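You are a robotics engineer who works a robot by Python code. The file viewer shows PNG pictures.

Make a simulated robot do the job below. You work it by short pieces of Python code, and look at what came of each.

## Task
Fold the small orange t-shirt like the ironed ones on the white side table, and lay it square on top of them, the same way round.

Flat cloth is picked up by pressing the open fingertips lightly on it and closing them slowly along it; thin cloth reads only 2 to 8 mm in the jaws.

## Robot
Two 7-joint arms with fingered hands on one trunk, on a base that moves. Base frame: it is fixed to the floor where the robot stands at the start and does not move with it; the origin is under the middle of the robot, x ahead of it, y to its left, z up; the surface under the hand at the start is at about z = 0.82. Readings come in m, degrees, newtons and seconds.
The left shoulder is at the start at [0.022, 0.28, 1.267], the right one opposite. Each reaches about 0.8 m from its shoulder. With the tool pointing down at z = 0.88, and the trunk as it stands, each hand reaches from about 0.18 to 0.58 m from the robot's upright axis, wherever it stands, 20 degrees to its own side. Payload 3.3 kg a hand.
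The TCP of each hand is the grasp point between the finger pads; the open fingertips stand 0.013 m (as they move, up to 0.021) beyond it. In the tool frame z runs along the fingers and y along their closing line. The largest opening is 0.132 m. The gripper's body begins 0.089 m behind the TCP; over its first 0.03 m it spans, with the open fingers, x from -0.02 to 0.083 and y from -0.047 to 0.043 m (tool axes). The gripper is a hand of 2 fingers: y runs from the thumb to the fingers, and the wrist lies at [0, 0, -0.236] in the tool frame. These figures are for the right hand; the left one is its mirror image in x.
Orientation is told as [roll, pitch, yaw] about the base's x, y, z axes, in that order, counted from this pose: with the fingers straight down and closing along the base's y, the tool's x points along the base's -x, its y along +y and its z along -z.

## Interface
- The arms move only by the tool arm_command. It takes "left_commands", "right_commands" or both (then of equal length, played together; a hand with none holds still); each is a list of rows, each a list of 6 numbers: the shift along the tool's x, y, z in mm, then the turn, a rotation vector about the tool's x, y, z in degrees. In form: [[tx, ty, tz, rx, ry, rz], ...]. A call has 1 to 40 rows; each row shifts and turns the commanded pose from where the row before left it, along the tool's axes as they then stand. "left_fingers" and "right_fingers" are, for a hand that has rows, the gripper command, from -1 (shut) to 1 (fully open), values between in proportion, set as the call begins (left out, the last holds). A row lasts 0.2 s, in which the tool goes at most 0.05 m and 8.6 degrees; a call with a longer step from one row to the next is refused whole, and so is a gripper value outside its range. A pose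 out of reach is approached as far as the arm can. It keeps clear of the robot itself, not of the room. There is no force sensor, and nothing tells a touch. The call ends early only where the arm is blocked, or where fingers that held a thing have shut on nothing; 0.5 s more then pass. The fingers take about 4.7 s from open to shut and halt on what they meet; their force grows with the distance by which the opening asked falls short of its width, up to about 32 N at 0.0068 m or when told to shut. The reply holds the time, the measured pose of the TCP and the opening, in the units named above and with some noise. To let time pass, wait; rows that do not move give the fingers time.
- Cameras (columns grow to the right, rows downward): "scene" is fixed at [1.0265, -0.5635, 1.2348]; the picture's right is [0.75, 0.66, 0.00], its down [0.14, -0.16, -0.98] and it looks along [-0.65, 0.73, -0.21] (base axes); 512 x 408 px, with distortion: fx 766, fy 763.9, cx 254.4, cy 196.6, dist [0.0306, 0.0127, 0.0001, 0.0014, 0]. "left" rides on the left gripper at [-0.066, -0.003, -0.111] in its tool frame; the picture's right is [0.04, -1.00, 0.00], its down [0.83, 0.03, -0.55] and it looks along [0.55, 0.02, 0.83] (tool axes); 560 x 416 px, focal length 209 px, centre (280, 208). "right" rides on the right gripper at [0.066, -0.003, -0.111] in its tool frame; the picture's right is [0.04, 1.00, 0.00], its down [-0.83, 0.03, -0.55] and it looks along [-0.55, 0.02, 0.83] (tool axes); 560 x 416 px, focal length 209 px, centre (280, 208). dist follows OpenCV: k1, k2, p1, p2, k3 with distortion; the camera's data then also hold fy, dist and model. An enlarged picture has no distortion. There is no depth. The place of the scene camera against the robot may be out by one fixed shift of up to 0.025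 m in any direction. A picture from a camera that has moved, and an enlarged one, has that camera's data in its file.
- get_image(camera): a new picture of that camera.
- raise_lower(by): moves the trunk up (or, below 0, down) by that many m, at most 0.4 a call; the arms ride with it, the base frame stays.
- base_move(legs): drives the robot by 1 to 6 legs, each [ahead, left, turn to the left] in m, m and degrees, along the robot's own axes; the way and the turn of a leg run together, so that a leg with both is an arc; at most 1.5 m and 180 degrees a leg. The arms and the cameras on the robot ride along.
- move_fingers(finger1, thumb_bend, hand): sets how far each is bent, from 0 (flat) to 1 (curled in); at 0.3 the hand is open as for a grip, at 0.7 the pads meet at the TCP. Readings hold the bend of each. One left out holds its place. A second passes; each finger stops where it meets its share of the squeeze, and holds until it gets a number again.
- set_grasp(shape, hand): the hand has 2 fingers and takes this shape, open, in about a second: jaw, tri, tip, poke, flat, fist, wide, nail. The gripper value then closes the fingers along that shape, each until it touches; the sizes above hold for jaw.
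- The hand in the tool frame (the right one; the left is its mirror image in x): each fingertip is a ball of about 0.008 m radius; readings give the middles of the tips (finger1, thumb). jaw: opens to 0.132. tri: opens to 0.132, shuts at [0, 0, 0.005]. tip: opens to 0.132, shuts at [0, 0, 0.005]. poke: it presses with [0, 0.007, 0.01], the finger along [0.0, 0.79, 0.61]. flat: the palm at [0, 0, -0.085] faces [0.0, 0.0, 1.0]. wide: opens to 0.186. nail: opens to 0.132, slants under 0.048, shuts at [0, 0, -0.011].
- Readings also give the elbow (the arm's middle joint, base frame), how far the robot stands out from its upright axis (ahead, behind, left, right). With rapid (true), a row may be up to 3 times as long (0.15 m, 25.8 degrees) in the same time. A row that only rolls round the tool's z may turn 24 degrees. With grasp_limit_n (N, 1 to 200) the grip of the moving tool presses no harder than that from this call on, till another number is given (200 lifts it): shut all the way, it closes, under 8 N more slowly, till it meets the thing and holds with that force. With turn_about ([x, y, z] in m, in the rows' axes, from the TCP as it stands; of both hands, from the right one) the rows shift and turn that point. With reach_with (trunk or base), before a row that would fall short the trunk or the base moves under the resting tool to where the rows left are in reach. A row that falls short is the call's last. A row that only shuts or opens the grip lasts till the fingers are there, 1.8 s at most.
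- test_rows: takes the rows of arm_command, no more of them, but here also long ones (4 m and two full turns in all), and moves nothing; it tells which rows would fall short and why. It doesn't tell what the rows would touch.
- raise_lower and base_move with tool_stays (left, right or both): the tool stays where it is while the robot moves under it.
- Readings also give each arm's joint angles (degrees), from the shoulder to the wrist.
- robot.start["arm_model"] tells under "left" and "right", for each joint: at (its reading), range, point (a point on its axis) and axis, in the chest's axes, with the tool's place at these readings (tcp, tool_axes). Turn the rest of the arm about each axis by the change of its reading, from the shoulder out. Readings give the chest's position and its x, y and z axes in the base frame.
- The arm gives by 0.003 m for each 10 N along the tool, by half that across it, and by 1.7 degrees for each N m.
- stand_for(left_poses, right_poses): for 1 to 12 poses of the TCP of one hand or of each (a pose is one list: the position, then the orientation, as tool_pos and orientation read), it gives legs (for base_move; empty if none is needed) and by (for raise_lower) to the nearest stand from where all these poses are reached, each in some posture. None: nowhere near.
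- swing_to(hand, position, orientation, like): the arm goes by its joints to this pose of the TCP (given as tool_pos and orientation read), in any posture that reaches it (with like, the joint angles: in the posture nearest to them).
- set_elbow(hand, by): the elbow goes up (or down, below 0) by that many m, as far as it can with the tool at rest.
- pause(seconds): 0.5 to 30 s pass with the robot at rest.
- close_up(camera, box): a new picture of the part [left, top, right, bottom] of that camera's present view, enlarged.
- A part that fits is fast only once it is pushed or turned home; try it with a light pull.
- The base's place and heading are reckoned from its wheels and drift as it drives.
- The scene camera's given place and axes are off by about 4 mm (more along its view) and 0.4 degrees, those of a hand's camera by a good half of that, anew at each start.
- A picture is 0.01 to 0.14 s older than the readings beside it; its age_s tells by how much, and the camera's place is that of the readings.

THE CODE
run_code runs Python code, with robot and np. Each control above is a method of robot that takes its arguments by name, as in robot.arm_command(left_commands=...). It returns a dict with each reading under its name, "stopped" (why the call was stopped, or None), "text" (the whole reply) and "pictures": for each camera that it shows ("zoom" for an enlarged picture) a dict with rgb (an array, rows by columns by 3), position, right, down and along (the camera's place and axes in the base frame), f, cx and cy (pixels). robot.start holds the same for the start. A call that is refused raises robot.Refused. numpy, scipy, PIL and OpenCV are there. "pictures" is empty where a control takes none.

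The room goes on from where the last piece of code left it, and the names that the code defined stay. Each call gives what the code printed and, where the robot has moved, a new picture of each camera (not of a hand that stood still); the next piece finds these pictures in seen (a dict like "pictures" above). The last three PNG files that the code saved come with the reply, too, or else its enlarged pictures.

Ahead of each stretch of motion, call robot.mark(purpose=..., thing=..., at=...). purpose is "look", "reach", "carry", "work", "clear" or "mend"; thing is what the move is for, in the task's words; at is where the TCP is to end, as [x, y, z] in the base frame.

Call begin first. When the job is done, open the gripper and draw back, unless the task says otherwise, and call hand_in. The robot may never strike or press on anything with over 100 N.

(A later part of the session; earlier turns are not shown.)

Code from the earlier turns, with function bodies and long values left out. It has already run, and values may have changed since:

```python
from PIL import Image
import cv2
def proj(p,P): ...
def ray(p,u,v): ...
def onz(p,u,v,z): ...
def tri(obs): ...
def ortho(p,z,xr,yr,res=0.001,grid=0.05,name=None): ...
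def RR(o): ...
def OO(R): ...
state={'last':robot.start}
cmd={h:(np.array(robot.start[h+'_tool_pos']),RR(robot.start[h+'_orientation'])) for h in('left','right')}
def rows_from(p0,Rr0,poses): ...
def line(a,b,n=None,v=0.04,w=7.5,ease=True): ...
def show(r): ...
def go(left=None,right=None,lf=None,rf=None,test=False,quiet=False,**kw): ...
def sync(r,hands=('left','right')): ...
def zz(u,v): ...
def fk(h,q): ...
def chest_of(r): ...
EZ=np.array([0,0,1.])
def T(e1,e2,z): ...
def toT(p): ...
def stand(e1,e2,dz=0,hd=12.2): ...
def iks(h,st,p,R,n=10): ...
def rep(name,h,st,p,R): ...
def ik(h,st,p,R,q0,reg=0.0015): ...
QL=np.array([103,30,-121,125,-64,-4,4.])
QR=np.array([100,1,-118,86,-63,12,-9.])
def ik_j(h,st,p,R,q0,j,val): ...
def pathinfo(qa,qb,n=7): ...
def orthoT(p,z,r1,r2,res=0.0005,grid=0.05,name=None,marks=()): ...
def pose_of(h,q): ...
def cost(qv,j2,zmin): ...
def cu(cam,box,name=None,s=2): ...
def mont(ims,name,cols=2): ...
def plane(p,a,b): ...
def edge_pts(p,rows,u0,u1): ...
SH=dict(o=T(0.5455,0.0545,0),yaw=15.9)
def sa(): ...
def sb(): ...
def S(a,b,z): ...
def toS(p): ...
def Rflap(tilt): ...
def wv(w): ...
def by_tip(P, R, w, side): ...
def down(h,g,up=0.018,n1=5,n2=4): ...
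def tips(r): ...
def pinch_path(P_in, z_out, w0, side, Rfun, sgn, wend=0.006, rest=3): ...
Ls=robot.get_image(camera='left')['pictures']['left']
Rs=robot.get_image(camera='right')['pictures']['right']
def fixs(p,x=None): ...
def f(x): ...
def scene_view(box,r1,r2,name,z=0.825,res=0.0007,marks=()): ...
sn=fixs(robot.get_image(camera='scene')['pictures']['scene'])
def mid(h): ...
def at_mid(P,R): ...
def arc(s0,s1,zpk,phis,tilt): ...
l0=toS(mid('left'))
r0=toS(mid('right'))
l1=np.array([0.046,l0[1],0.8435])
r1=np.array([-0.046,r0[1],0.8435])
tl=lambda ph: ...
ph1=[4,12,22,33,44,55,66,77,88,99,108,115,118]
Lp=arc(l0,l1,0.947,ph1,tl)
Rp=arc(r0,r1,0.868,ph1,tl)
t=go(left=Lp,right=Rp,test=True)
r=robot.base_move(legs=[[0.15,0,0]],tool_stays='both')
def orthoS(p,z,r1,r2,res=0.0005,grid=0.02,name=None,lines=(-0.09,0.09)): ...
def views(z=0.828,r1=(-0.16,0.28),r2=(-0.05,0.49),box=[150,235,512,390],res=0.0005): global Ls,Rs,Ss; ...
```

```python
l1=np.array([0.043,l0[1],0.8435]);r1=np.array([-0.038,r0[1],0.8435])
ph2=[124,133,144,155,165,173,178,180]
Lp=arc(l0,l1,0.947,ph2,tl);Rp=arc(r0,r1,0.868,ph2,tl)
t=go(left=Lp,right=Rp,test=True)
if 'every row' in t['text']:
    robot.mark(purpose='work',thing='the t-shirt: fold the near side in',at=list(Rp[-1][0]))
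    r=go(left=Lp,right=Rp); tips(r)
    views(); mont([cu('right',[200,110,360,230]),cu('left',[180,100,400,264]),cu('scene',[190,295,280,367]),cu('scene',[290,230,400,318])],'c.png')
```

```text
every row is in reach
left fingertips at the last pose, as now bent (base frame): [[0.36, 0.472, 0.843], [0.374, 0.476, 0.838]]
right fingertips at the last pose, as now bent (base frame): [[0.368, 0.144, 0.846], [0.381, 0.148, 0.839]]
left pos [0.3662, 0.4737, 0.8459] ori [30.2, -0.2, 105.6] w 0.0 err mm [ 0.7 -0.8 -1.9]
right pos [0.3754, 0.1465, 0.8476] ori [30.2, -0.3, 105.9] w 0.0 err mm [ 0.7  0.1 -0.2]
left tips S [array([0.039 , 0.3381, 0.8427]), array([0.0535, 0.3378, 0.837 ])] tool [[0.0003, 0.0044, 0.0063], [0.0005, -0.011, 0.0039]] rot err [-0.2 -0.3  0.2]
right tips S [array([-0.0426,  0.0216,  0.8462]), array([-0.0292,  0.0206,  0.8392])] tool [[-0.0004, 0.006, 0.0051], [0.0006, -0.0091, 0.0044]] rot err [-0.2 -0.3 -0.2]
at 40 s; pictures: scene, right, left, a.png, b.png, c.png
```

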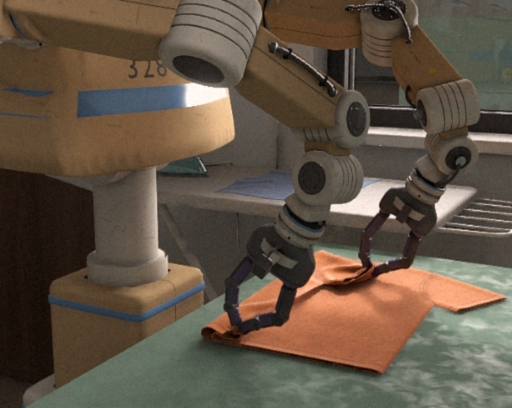

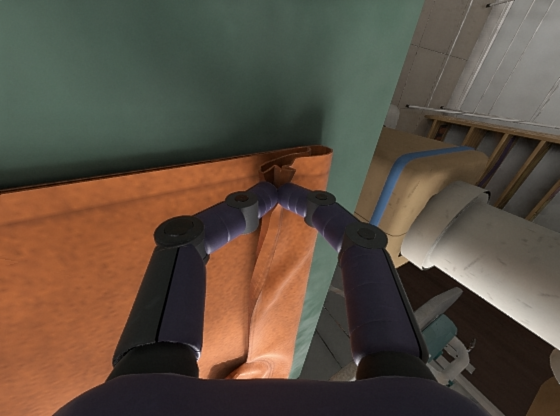

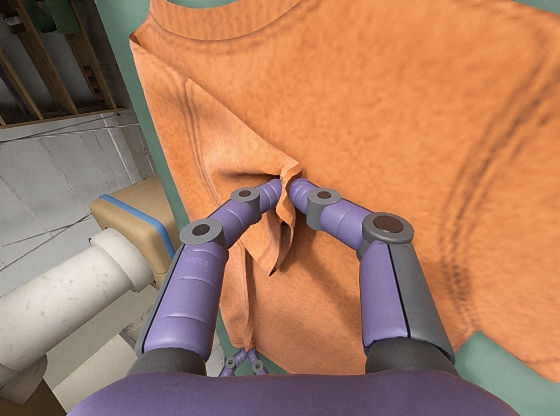

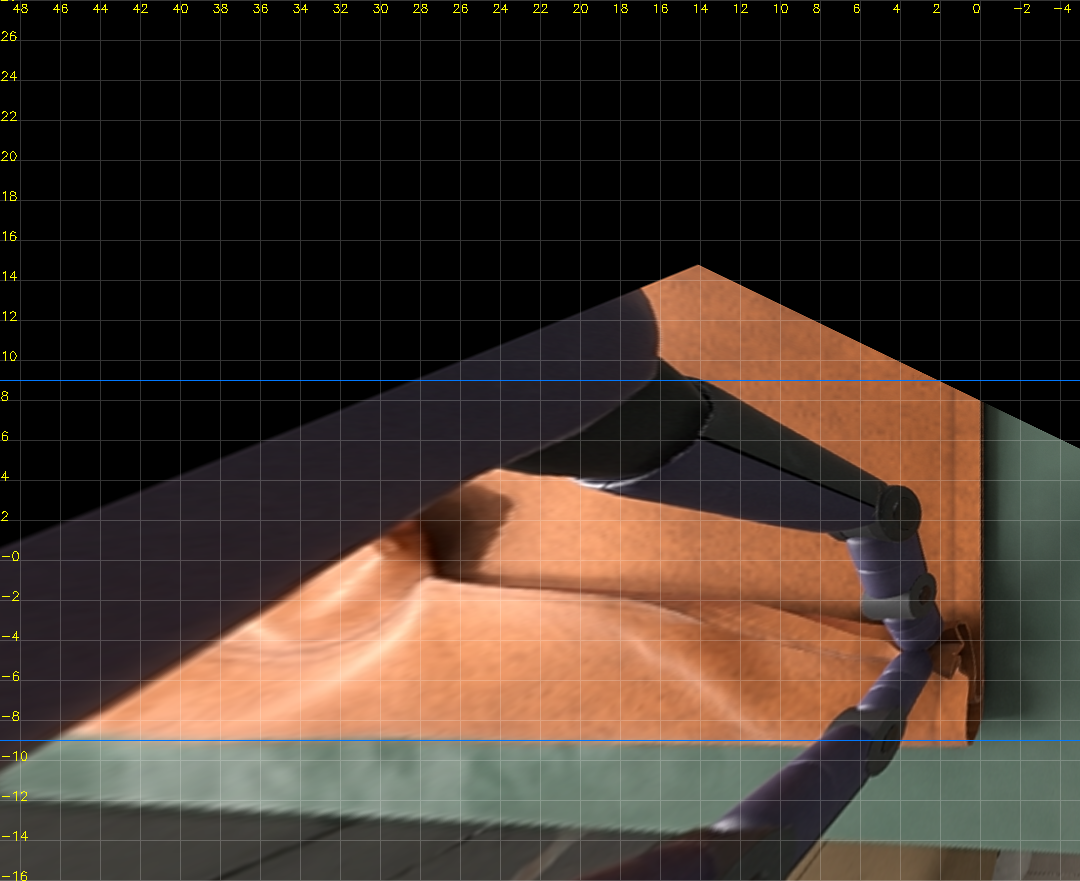

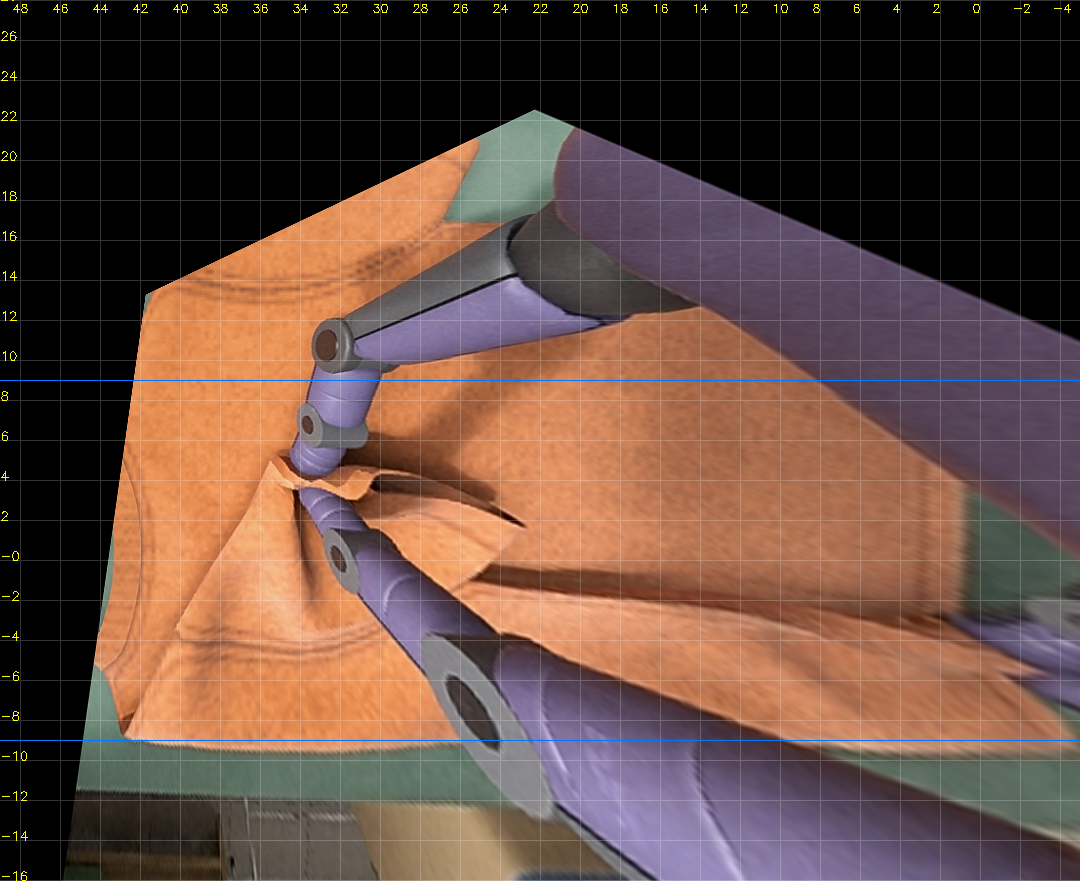

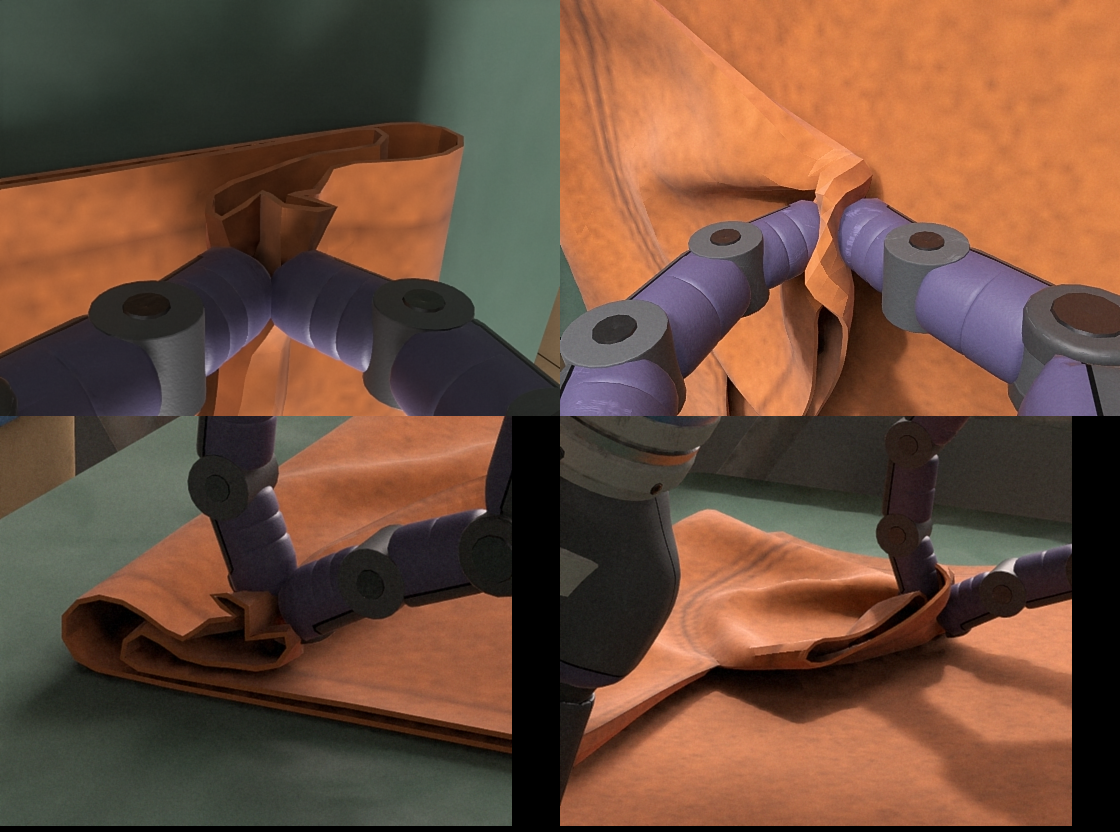

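```python
def tipS(h,i):
    r=state['last'];p,R=cmd[h]; return toS(p+R@np.array([0,(1,-1)[i]*0.0085,0.005]))
def release_path(h,side,dirn,wend=0.036,sweep=0.03,zs=0.846,tilt0=-30,tilt1=-5,Rfun=None,up=0.06,adv=0.03):
    # side: the tip that rests on the flap (+1 finger, -1 thumb); dirn: unit vector away from the fold
    p,R=cmd[h]; P0=p+R@np.array([0,side*0.0085,0.005]); out=[]; n=int(np.ceil(wend/0.0056))
    for k in range(1,n+1):
        w=min(0.0056*k,wend); s=k/n; t=tilt0+(tilt1-tilt0)*min(1,s*1.15)**0.8
        P=P0+dirn*0.012*s*s; P[2]=P0[2]+(zs-P0[2])*min(1,2*s); Rk=Rfun(t); out.append((by_tip(P,Rk,w,side),Rk))
    for k in range(1,4):
        P=P0+dirn*(0.012+(sweep-0.012)*k/3); P[2]=zs+0.001*k; Rk=Rfun(tilt1*(1-k/4)); out.append((by_tip(P,Rk,wend,side),Rk))
    return out+line(out[-1],(out[-1][0]+up*EZ+adv*dirn,Rfun(0)),n=4,ease=False)
Lp=release_path('left',1,sa(),zs=0.847,Rfun=Rflap); Rp=release_path('right',1,sa(),zs=0.8465,Rfun=Rflap)
for P in (Lp,Rp): print([np.round(toS(p+R@np.array([0,-min(0.0056*(k+1),0.036)/2-0.0085,0.005]))[2],3) for k,(p,R) in enumerate(P)])
t=go(left=Lp,right=Rp,test=True)
robot.mark(purpose='clear',thing='the t-shirt: let go of the near side',at=list(Rp[-1][0]))
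r=go(left=Lp,right=Rp,lf=wv(0.036),rf=wv(0.036)); tips(r)
views(); mont([cu('right',[180,100,440,290]),cu('left',[120,40,420,260]),cu('scene',[190,295,280,367]),cu('scene',[290,230,400,318])],'c.png')
```

```text
[np.float64(0.838), np.float64(0.838), np.float64(0.838), np.float64(0.839), np.float64(0.84), np.float64(0.842), np.float64(0.842), np.float64(0.845), np.float64(0.847), np.float64(0.849), np.float64(0.864), np.float64(0.879), np.float64(0.894), np.float64(0.909)]
[np.float64(0.838), np.float64(0.838), np.float64(0.837), np.float64(0.838), np.float64(0.84), np.float64(0.842), np.float64(0.842), np.float64(0.844), np.float64(0.846), np.float64(0.848), np.float64(0.863), np.float64(0.879), np.float64(0.894), np.float64(0.909)]
every row is in reach
left fingertips at the last pose, as now bent (base frame): [[0.437, 0.493, 0.907], [0.451, 0.497, 0.909]]
right fingertips at the last pose, as now bent (base frame): [[0.444, 0.166, 0.908], [0.458, 0.17, 0.909]]
left pos [0.4403, 0.4934, 0.9133] ori [0.2, -0.4, 105.6] w 0.037 err mm [ 1.  -2.1 -1.1]
right pos [0.4489, 0.1673, 0.9133] ori [0.3, -0.3, 105.9] w 0.0363 err mm [ 0.4 -0.2 -0.6]
left tips S [array([0.0969, 0.3378, 0.9088]), array([0.1497, 0.3366, 0.908 ])] tool [[-0.0006, 0.0257, 0.0046], [0.0003, -0.0271, 0.0052]] rot err [-0.2 -0.4  0.3]
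right tips S [array([0.0159, 0.0214, 0.9079]), array([0.0672, 0.0213, 0.9077])] tool [[-0.0004, 0.0256, 0.0055], [-0.0003, -0.0257, 0.0055]] rot err [-0.3 -0.3 -0. ]
at 44 s; pictures: scene, right, left, a.png, b.png, c.png
```

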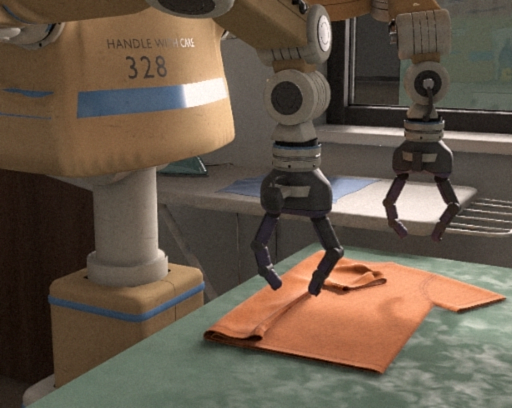

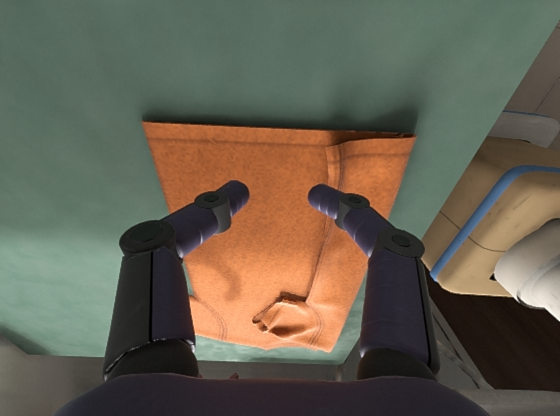

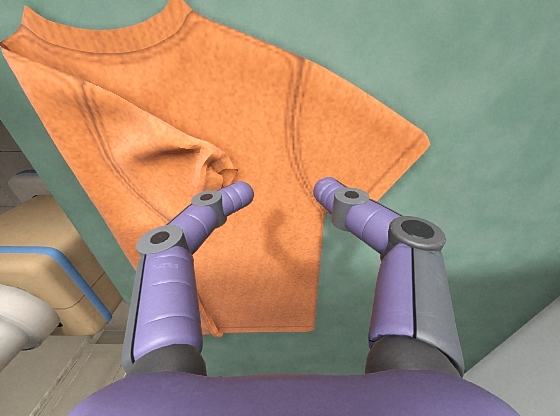

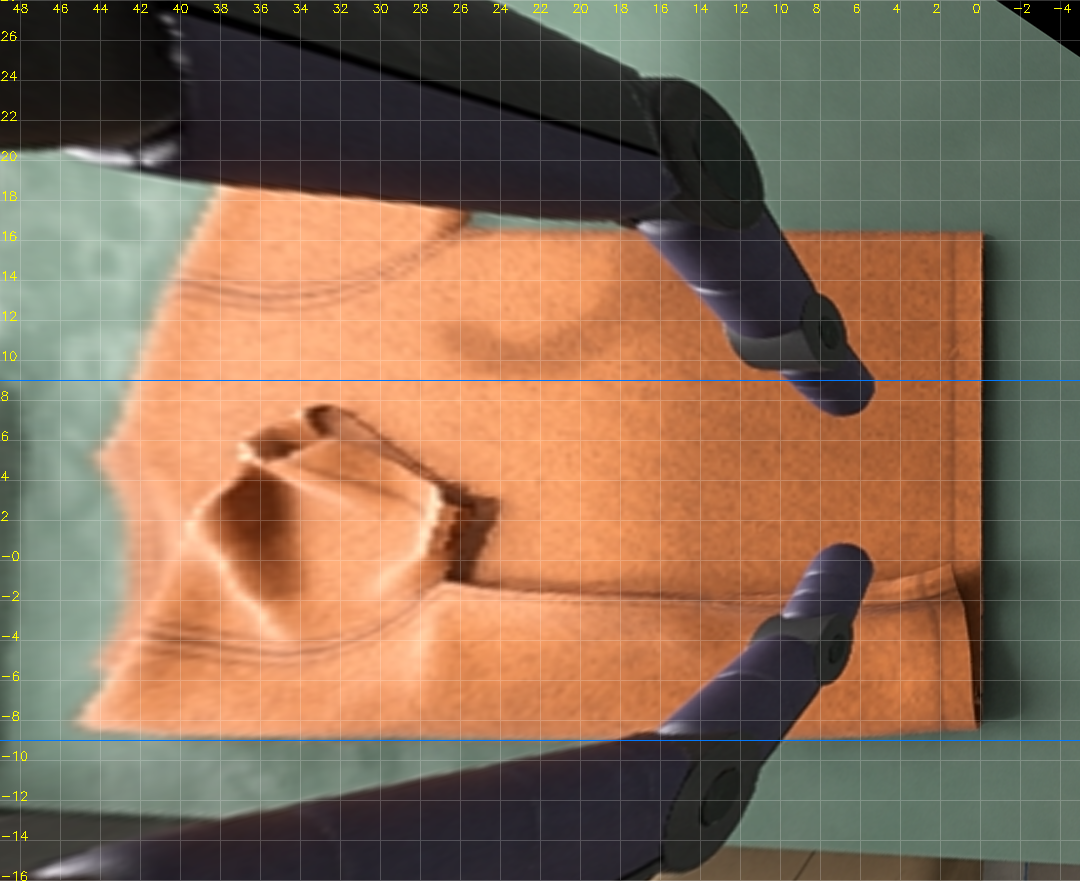

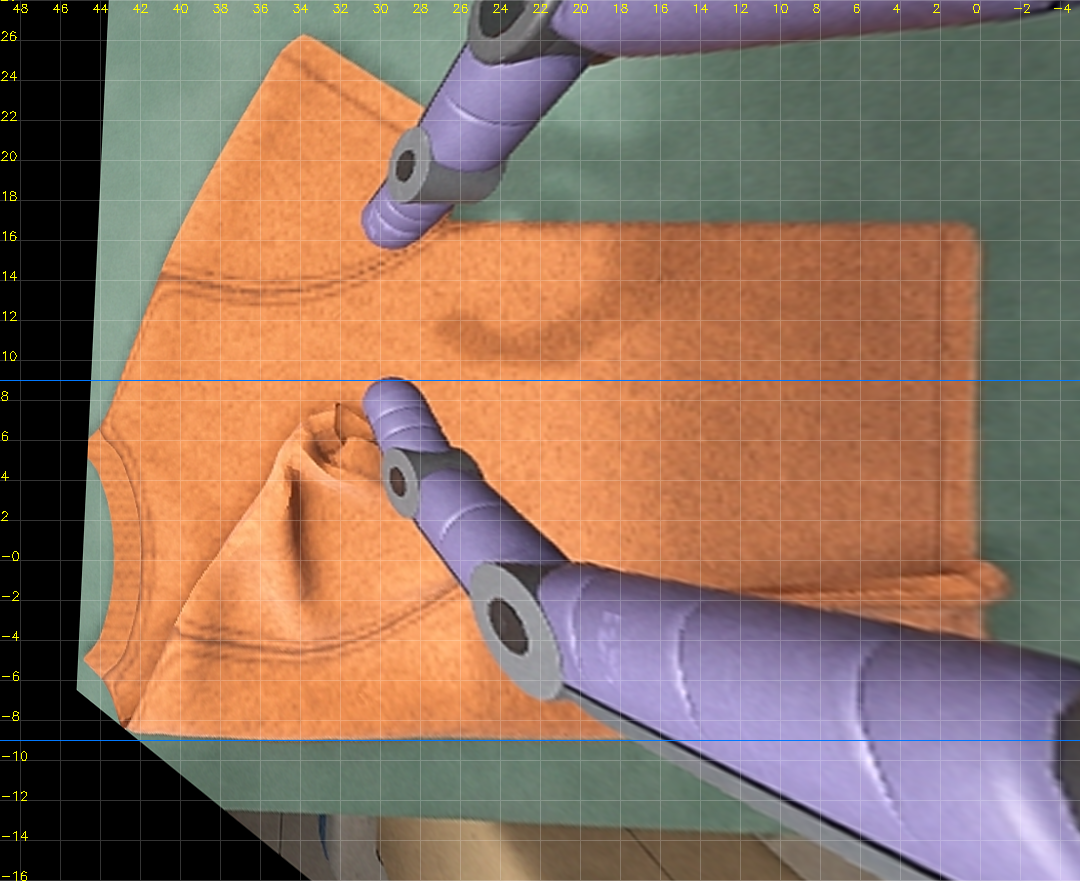

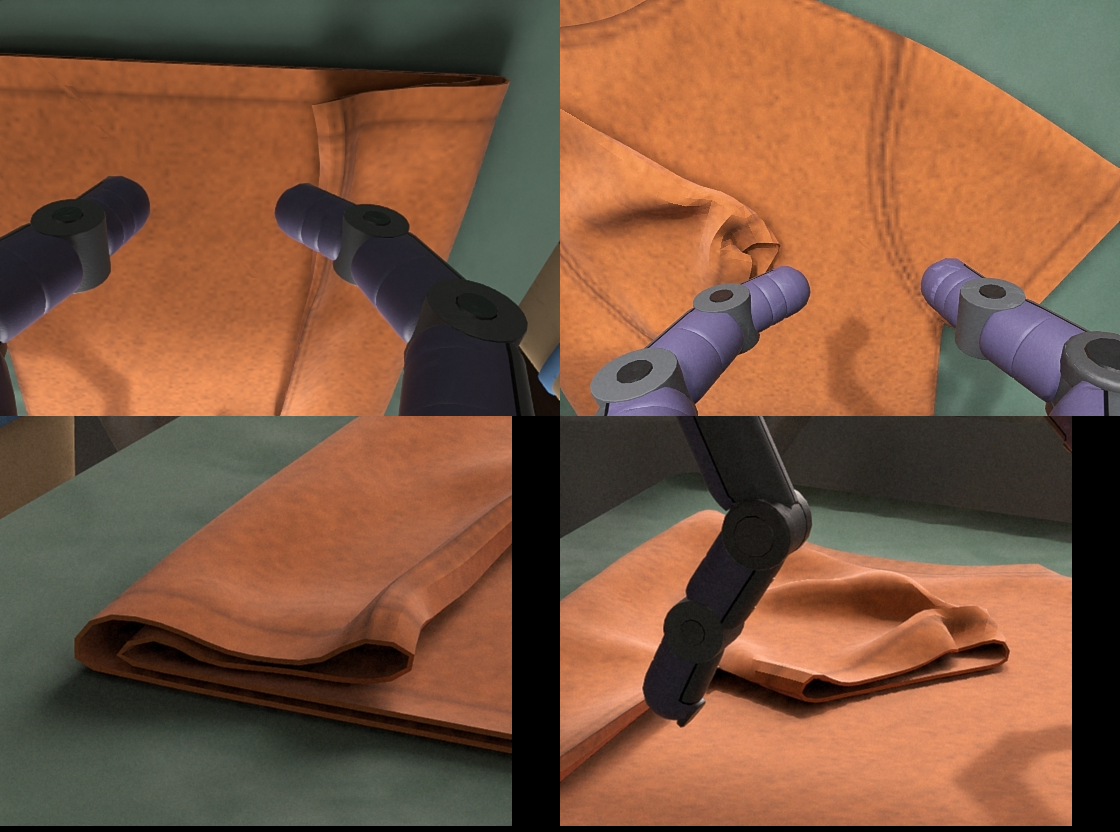

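```python
w0=0.040
fL=S(0.2595-0.042,0.337,0.8300); fR=S(0.165-0.040,0.018,0.8290)
gL=(by_tip(fL,Rflap(-0.5),w0,1),Rflap(-0.5)); gR=(by_tip(fR,Rflap(-0.5),w0,1),Rflap(-0.5))
Lp=line(cmd['left'],(gL[0]+0.112*EZ,gL[1]),n=7);Rp=line(cmd['right'],(gR[0]+0.112*EZ,gR[1]),n=7)
t=go(left=Lp,right=Rp,test=True)
if 'every row' in t['text']:
    robot.mark(purpose='reach',thing='the t-shirt: far sleeve and far hem corner',at=list(gR[0]))
    r=go(left=Lp,right=Rp,lf=wv(w0),rf=wv(w0))
    r=robot.raise_lower(by=-0.085); show(r); sync(r)
    go(left=[gL],right=[gR],test=True)
    views(z=0.824,r1=(0.0,0.3)); mont([cu('right',[180,100,380,250]),cu('left',[180,100,380,250])],'c.png')
```

```text
every row is in reach
left fingertips at the last pose, as now bent (base frame): [[0.535, 0.518, 0.941], [0.586, 0.532, 0.94]]
right fingertips at the last pose, as now bent (base frame): [[0.534, 0.188, 0.94], [0.584, 0.202, 0.939]]
left pos [0.5608, 0.5249, 0.9457] ori [0.6, -0.3, 105.5] w 0.0401 err mm [ 1.8 -2.3 -1.1]
right pos [0.5587, 0.1948, 0.9444] ori [0.8, -0.2, 105.9] w 0.0399 err mm [ 1.3 -0.3 -1.4]
time_s 48.4
stopped None
left_tool_pos [0.5591, 0.5248, 0.8614]
left_orientation [0.5, -0.3, 105.5]
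left_gripper_width 0.0401
right_tool_pos [0.5589, 0.1946, 0.8596]
right_orientation [0.8, -0.2, 105.9]
right_gripper_width 0.0401
left_joint angles [101.1, 4.4, -133.2, 44.7, -64.7, 36.0, -42.3]
right_joint angles [98.3, -4.9, -110.3, 57.7, -75.6, 17.2, -29.8]
robot x, y, heading [0.0969, 0.1775, 12.7]
chest position [0.1077, 0.1796, 1.1823]
every row is in reach
left fingertips at the last pose, as now bent (base frame): [[0.533, 0.52, 0.829], [0.587, 0.535, 0.828]]
right fingertips at the last pose, as now bent (base frame): [[0.53, 0.188, 0.829], [0.584, 0.203, 0.828]]
at 48 s; pictures: scene, right, left, a.png, b.png, c.png
```

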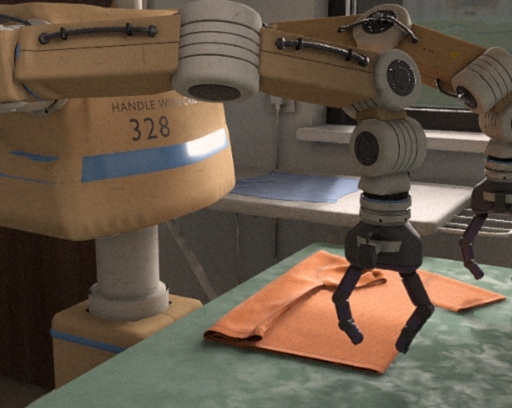

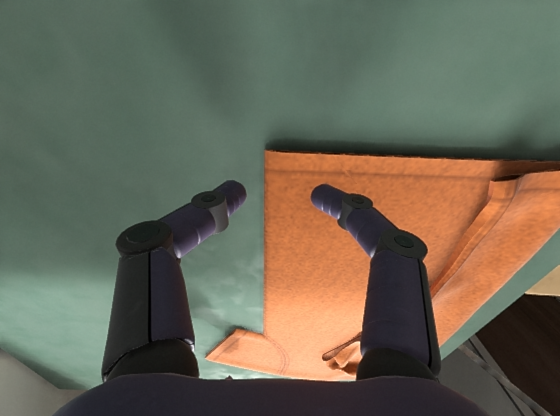

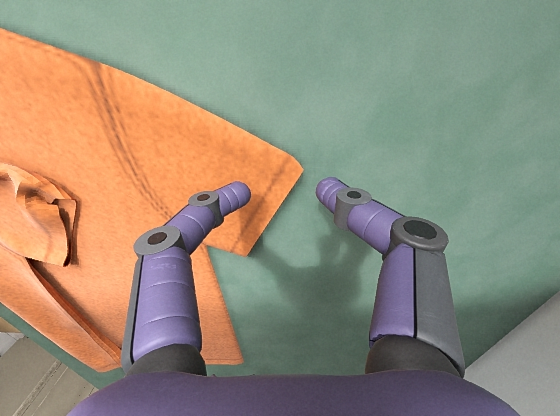

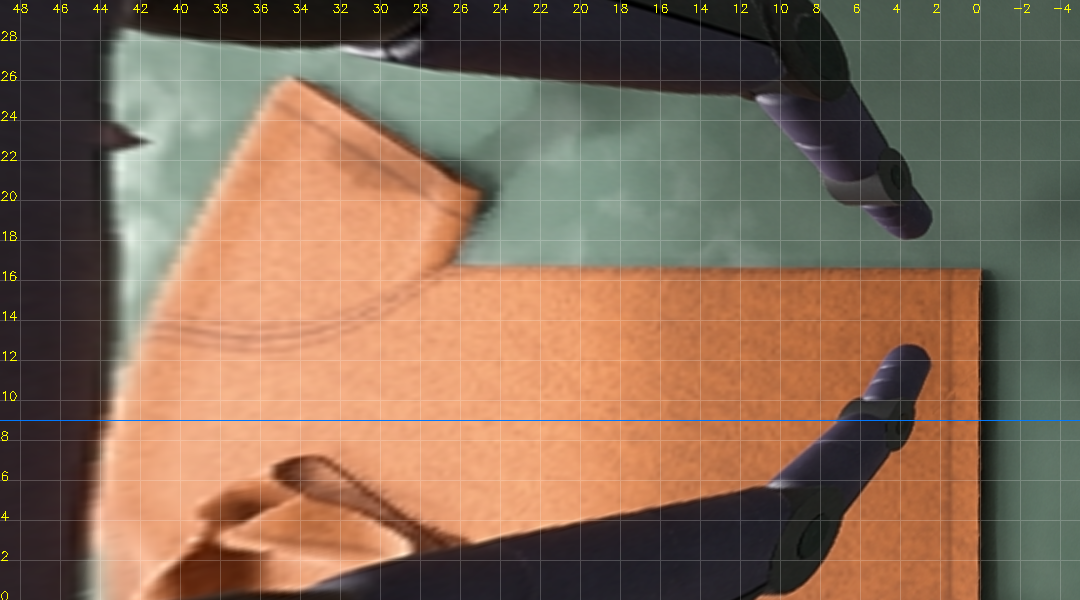

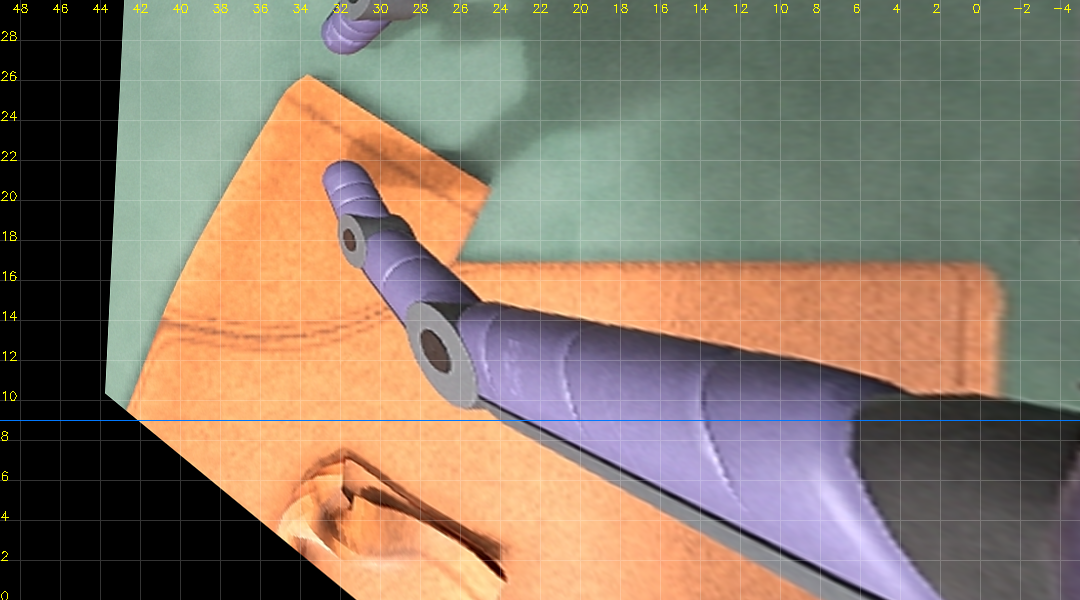

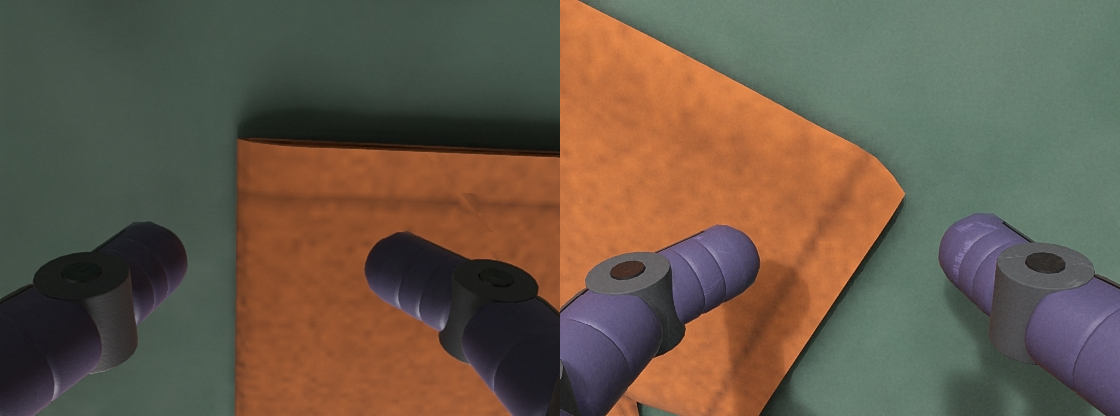

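```python
fL=S(0.2605-0.042,0.3365,0.8300); fR=S(0.1655-0.040,0.017,0.8300)
gL=(by_tip(fL,Rflap(-0.3),w0,1),Rflap(-0.3)); gR=(by_tip(fR,Rflap(-0.3),w0,1),Rflap(-0.3))
r=go(left=line(cmd['left'],gL,n=5),right=line(cmd['right'],gR,n=5)); tips(r)
mont([cu('right',[200,130,360,250]),cu('left',[200,130,360,250]),cu('scene',[340,330,420,394]),cu('scene',[450,265,512,315])],'a.png')
```

```text
left pos [0.5601, 0.5267, 0.8353] ori [0.5, 0.2, 106.0] w 0.0409 err mm [ 0.  -0.3  0.4]
right pos [0.5573, 0.194, 0.8352] ori [0.3, 0.1, 105.9] w 0.0401 err mm [-0.9 -0.2  0.3]
left tips S [array([0.2188, 0.3356, 0.8304]), array([0.2748, 0.3363, 0.8297])] tool [[0.0005, 0.0281, 0.0051], [-0.0001, -0.0279, 0.0054]] rot err [-0.2  0.2 -0.1]
right tips S [array([0.1258, 0.017 , 0.8306]), array([0.1818, 0.0168, 0.8304])] tool [[0.0, 0.0273, 0.0047], [0.0002, -0.0287, 0.0047]] rot err [-0.   0.1  0. ]
at 50 s; pictures: scene, right, left, a.png
```

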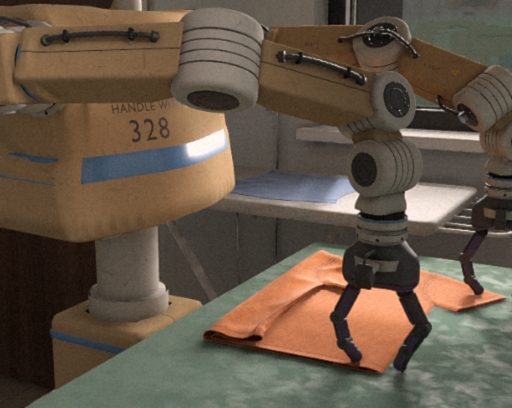

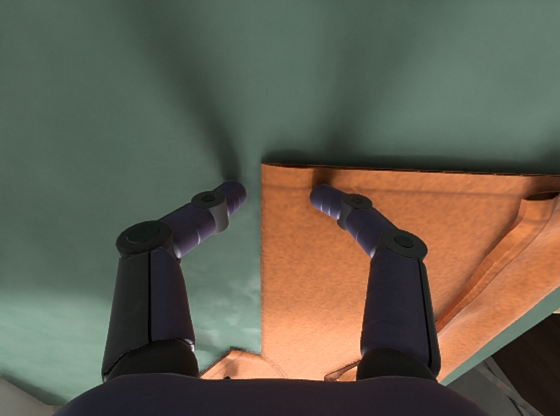

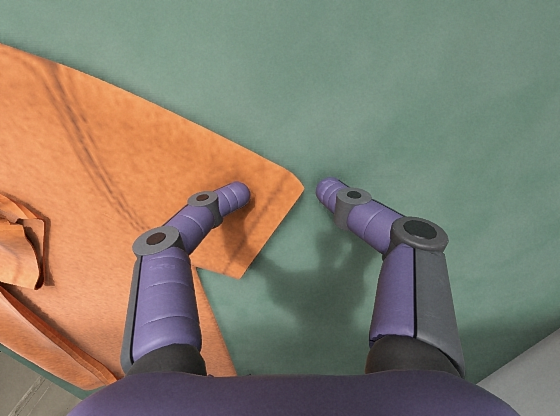

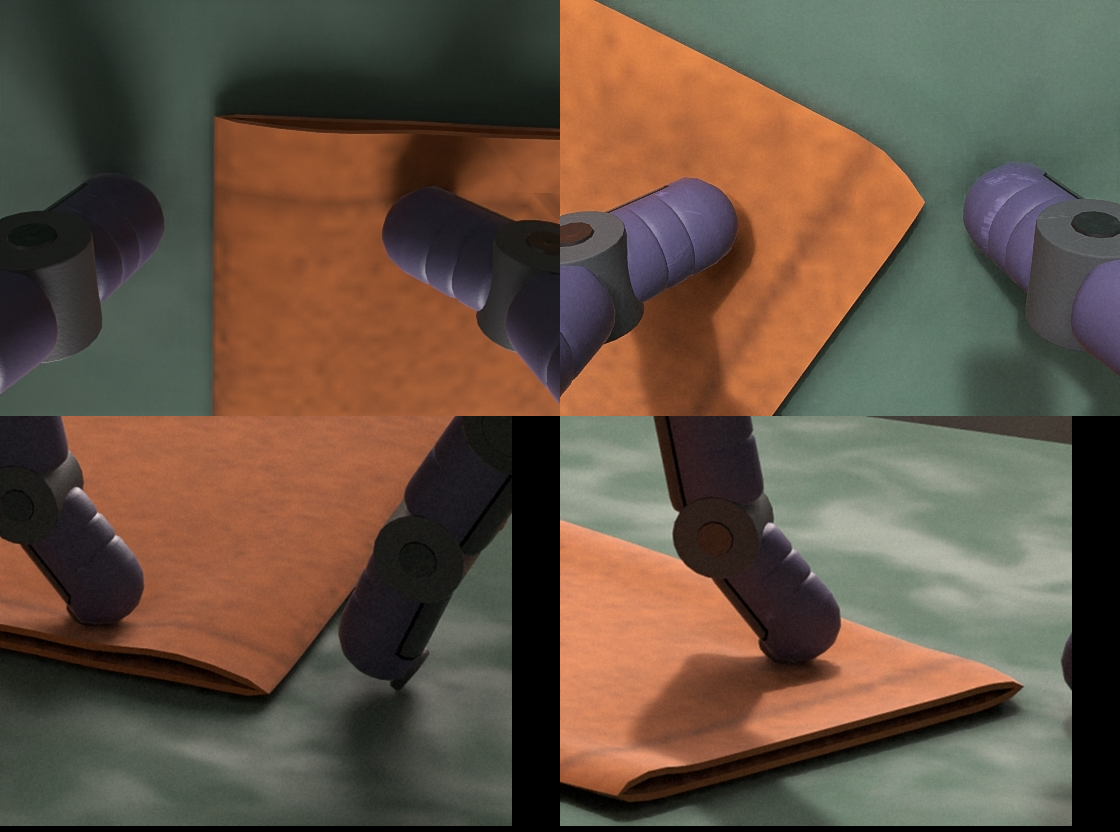

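```python
fL2=fL.copy();fL2[2]=0.8290; fR2=fR.copy();fR2[2]=0.8287
Lp=pinch_path(fL2,[0.8288],w0,1,Rflap,-1,wend=0.003,rest=2);Rp=pinch_path(fR2,[0.8285],w0,1,Rflap,-1,wend=0.003,rest=2)
robot.mark(purpose='reach',thing='the t-shirt: pinch far sleeve and far hem corner',at=list(Rp[-1][0]))
r=go(left=Lp,right=Rp,lf=-1,rf=-1); tips(r)
mont([cu('right',[200,130,360,250]),cu('left',[200,130,360,250]),cu('scene',[330,325,410,389]),cu('scene',[450,265,512,315])],'a.png')
```

```text
left pos [0.5429, 0.5214, 0.8355] ori [0.3, 0.2, 106.0] w 0.0 err mm [ 0.6 -0.5  1.6]
right pos [0.5407, 0.1895, 0.8354] ori [0.1, 0.1, 106.0] w 0.0 err mm [0.3 0.3 1.8]
left tips S [array([0.2193, 0.3359, 0.8304]), array([0.2345, 0.3352, 0.8305])] tool [[-0.0001, 0.0096, 0.0052], [0.0006, -0.0056, 0.005]] rot err [ 0.3  0.2 -0.1]
right tips S [array([0.1276, 0.0171, 0.8309]), array([0.1427, 0.0174, 0.8299])] tool [[0.0001, 0.0083, 0.0045], [-0.0002, -0.0068, 0.0055]] rot err [ 0.5  0.1 -0.1]
at 54 s; pictures: scene, right, left, a.png
```

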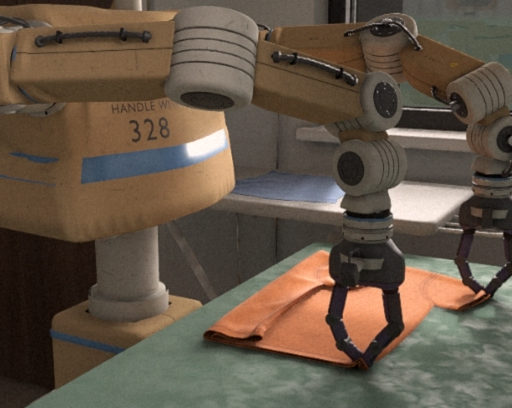

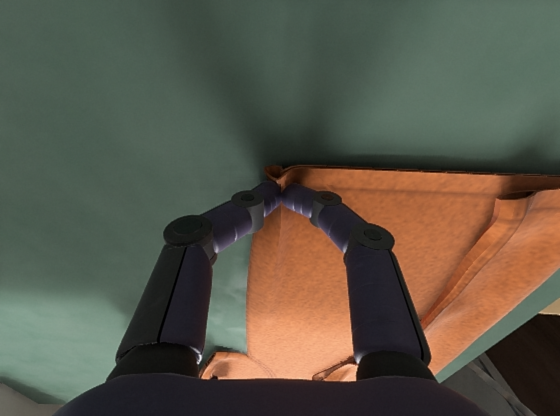

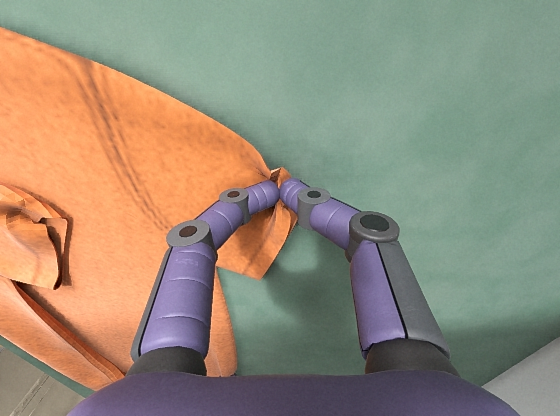

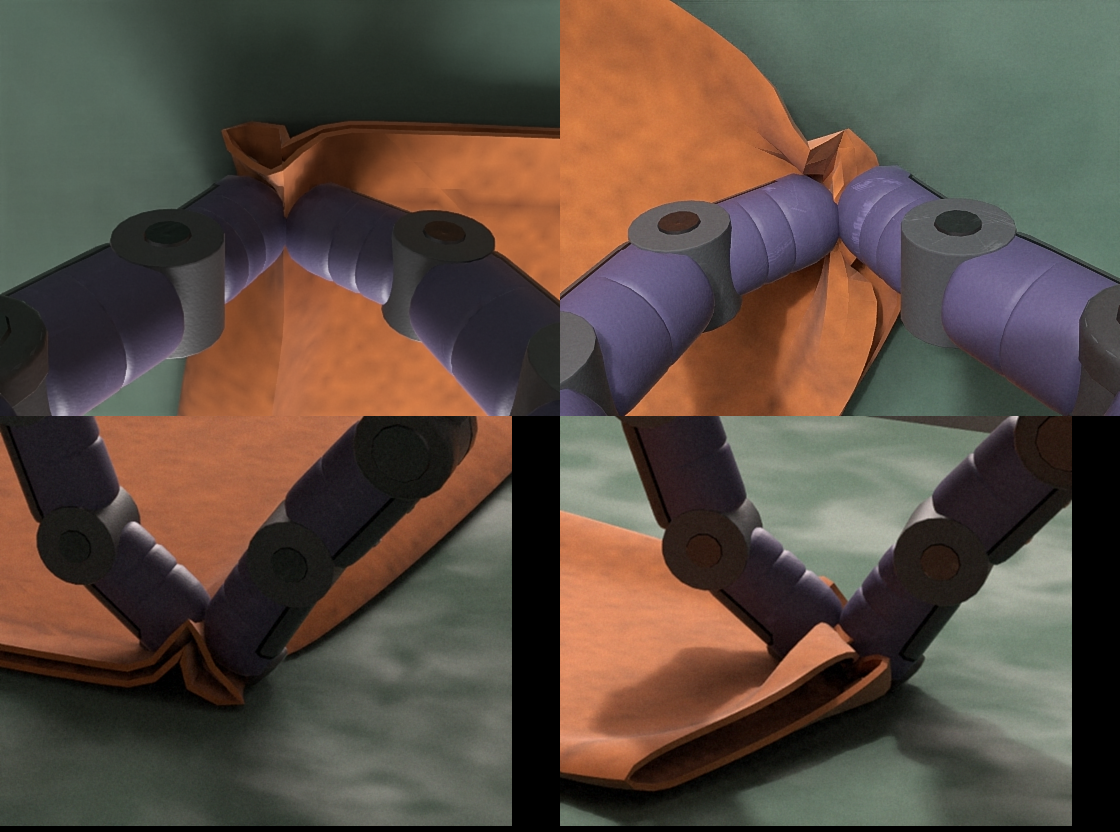

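```python
l0=toS(mid('left'));r0=toS(mid('right'));print(l0,r0)
l1=np.array([-0.040,l0[1]+0.001,0.856]);r1=np.array([0.045,r0[1],0.8445])
tlL=lambda ph:22*np.clip((ph-50)/130,0,1); tlR=lambda ph:28*np.clip((ph-40)/140,0,1)
ph1=[3,9,18,28,39,50,61,72,83,94,104,112,117,118]
Lp=arc(l0,l1,0.950,ph1,tlL);Rp=arc(r0,r1,0.868,ph1,tlR)
stC=stand(0.065,0.0,-0.085)
for h,ps in(('left',[Lp[-1]]+arc(l0,l1,0.95,[180],tlL)),('right',[Rp[-1]]+arc(r0,r1,0.868,[180],tlR))):
    for p,R in ps:
        q,e,m=ik(h,stC,p,R,QL if h=='left' else QR); print(h,np.round(q),round(e,4),round(m))
t=go(left=Lp,right=Rp,test=True)
if 'every row' in t['text']:
    robot.mark(purpose='work',thing='the t-shirt: fold the far side in',at=list(at_mid(S(*r1),Rflap(28))[0]))
    r=go(left=Lp,right=Rp); tips(r)
    views(); cu('scene',[180,200,480,400],'c.png')
```

```text
[0.2284995 0.3365    0.8289   ] [0.1354995 0.017     0.8286   ]
left [ 128.   58. -125.  119.  -74.    6.  -29.] 0.0 10
left [  99.   75. -111.  143.  -72.  -29.  -23.] 0.0 1
right [ 88. -22. -90.  51. -82. -17. -22.] 0.0096 1
right [ 84. -22. -95.  68. -83. -33.  -4.] 0.0008 1
every row is in reach
left fingertips at the last pose, as now bent (base frame): [[0.344, 0.465, 0.942], [0.358, 0.47, 0.944]]
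right fingertips at the last pose, as now bent (base frame): [[0.468, 0.169, 0.867], [0.482, 0.173, 0.87]]
left pos [0.3528, 0.4686, 0.9477] ori [-11.2, 0.0, 106.1] w 0.0 err mm [ 1.4  0.3 -1. ]
right pos [0.4747, 0.1712, 0.8729] ori [-15.4, -0.1, 105.9] w 0.0 err mm [-0.4  0.6  0. ]
left tips S [array([0.0231, 0.3368, 0.9421]), array([0.0381, 0.3365, 0.9439])] tool [[0.0003, 0.0095, 0.0038], [0.0006, -0.0056, 0.005]] rot err [-0.3 -0.  -0.2]
right tips S [array([0.0599, 0.0185, 0.866 ]), array([0.0755, 0.0179, 0.8694])] tool [[-0.0008, 0.0091, 0.0047], [-0.0002, -0.0068, 0.0055]] rot err [-0.2 -0.1  0. ]
at 63 s; pictures: scene, right, left, a.png, b.png, c.png
```

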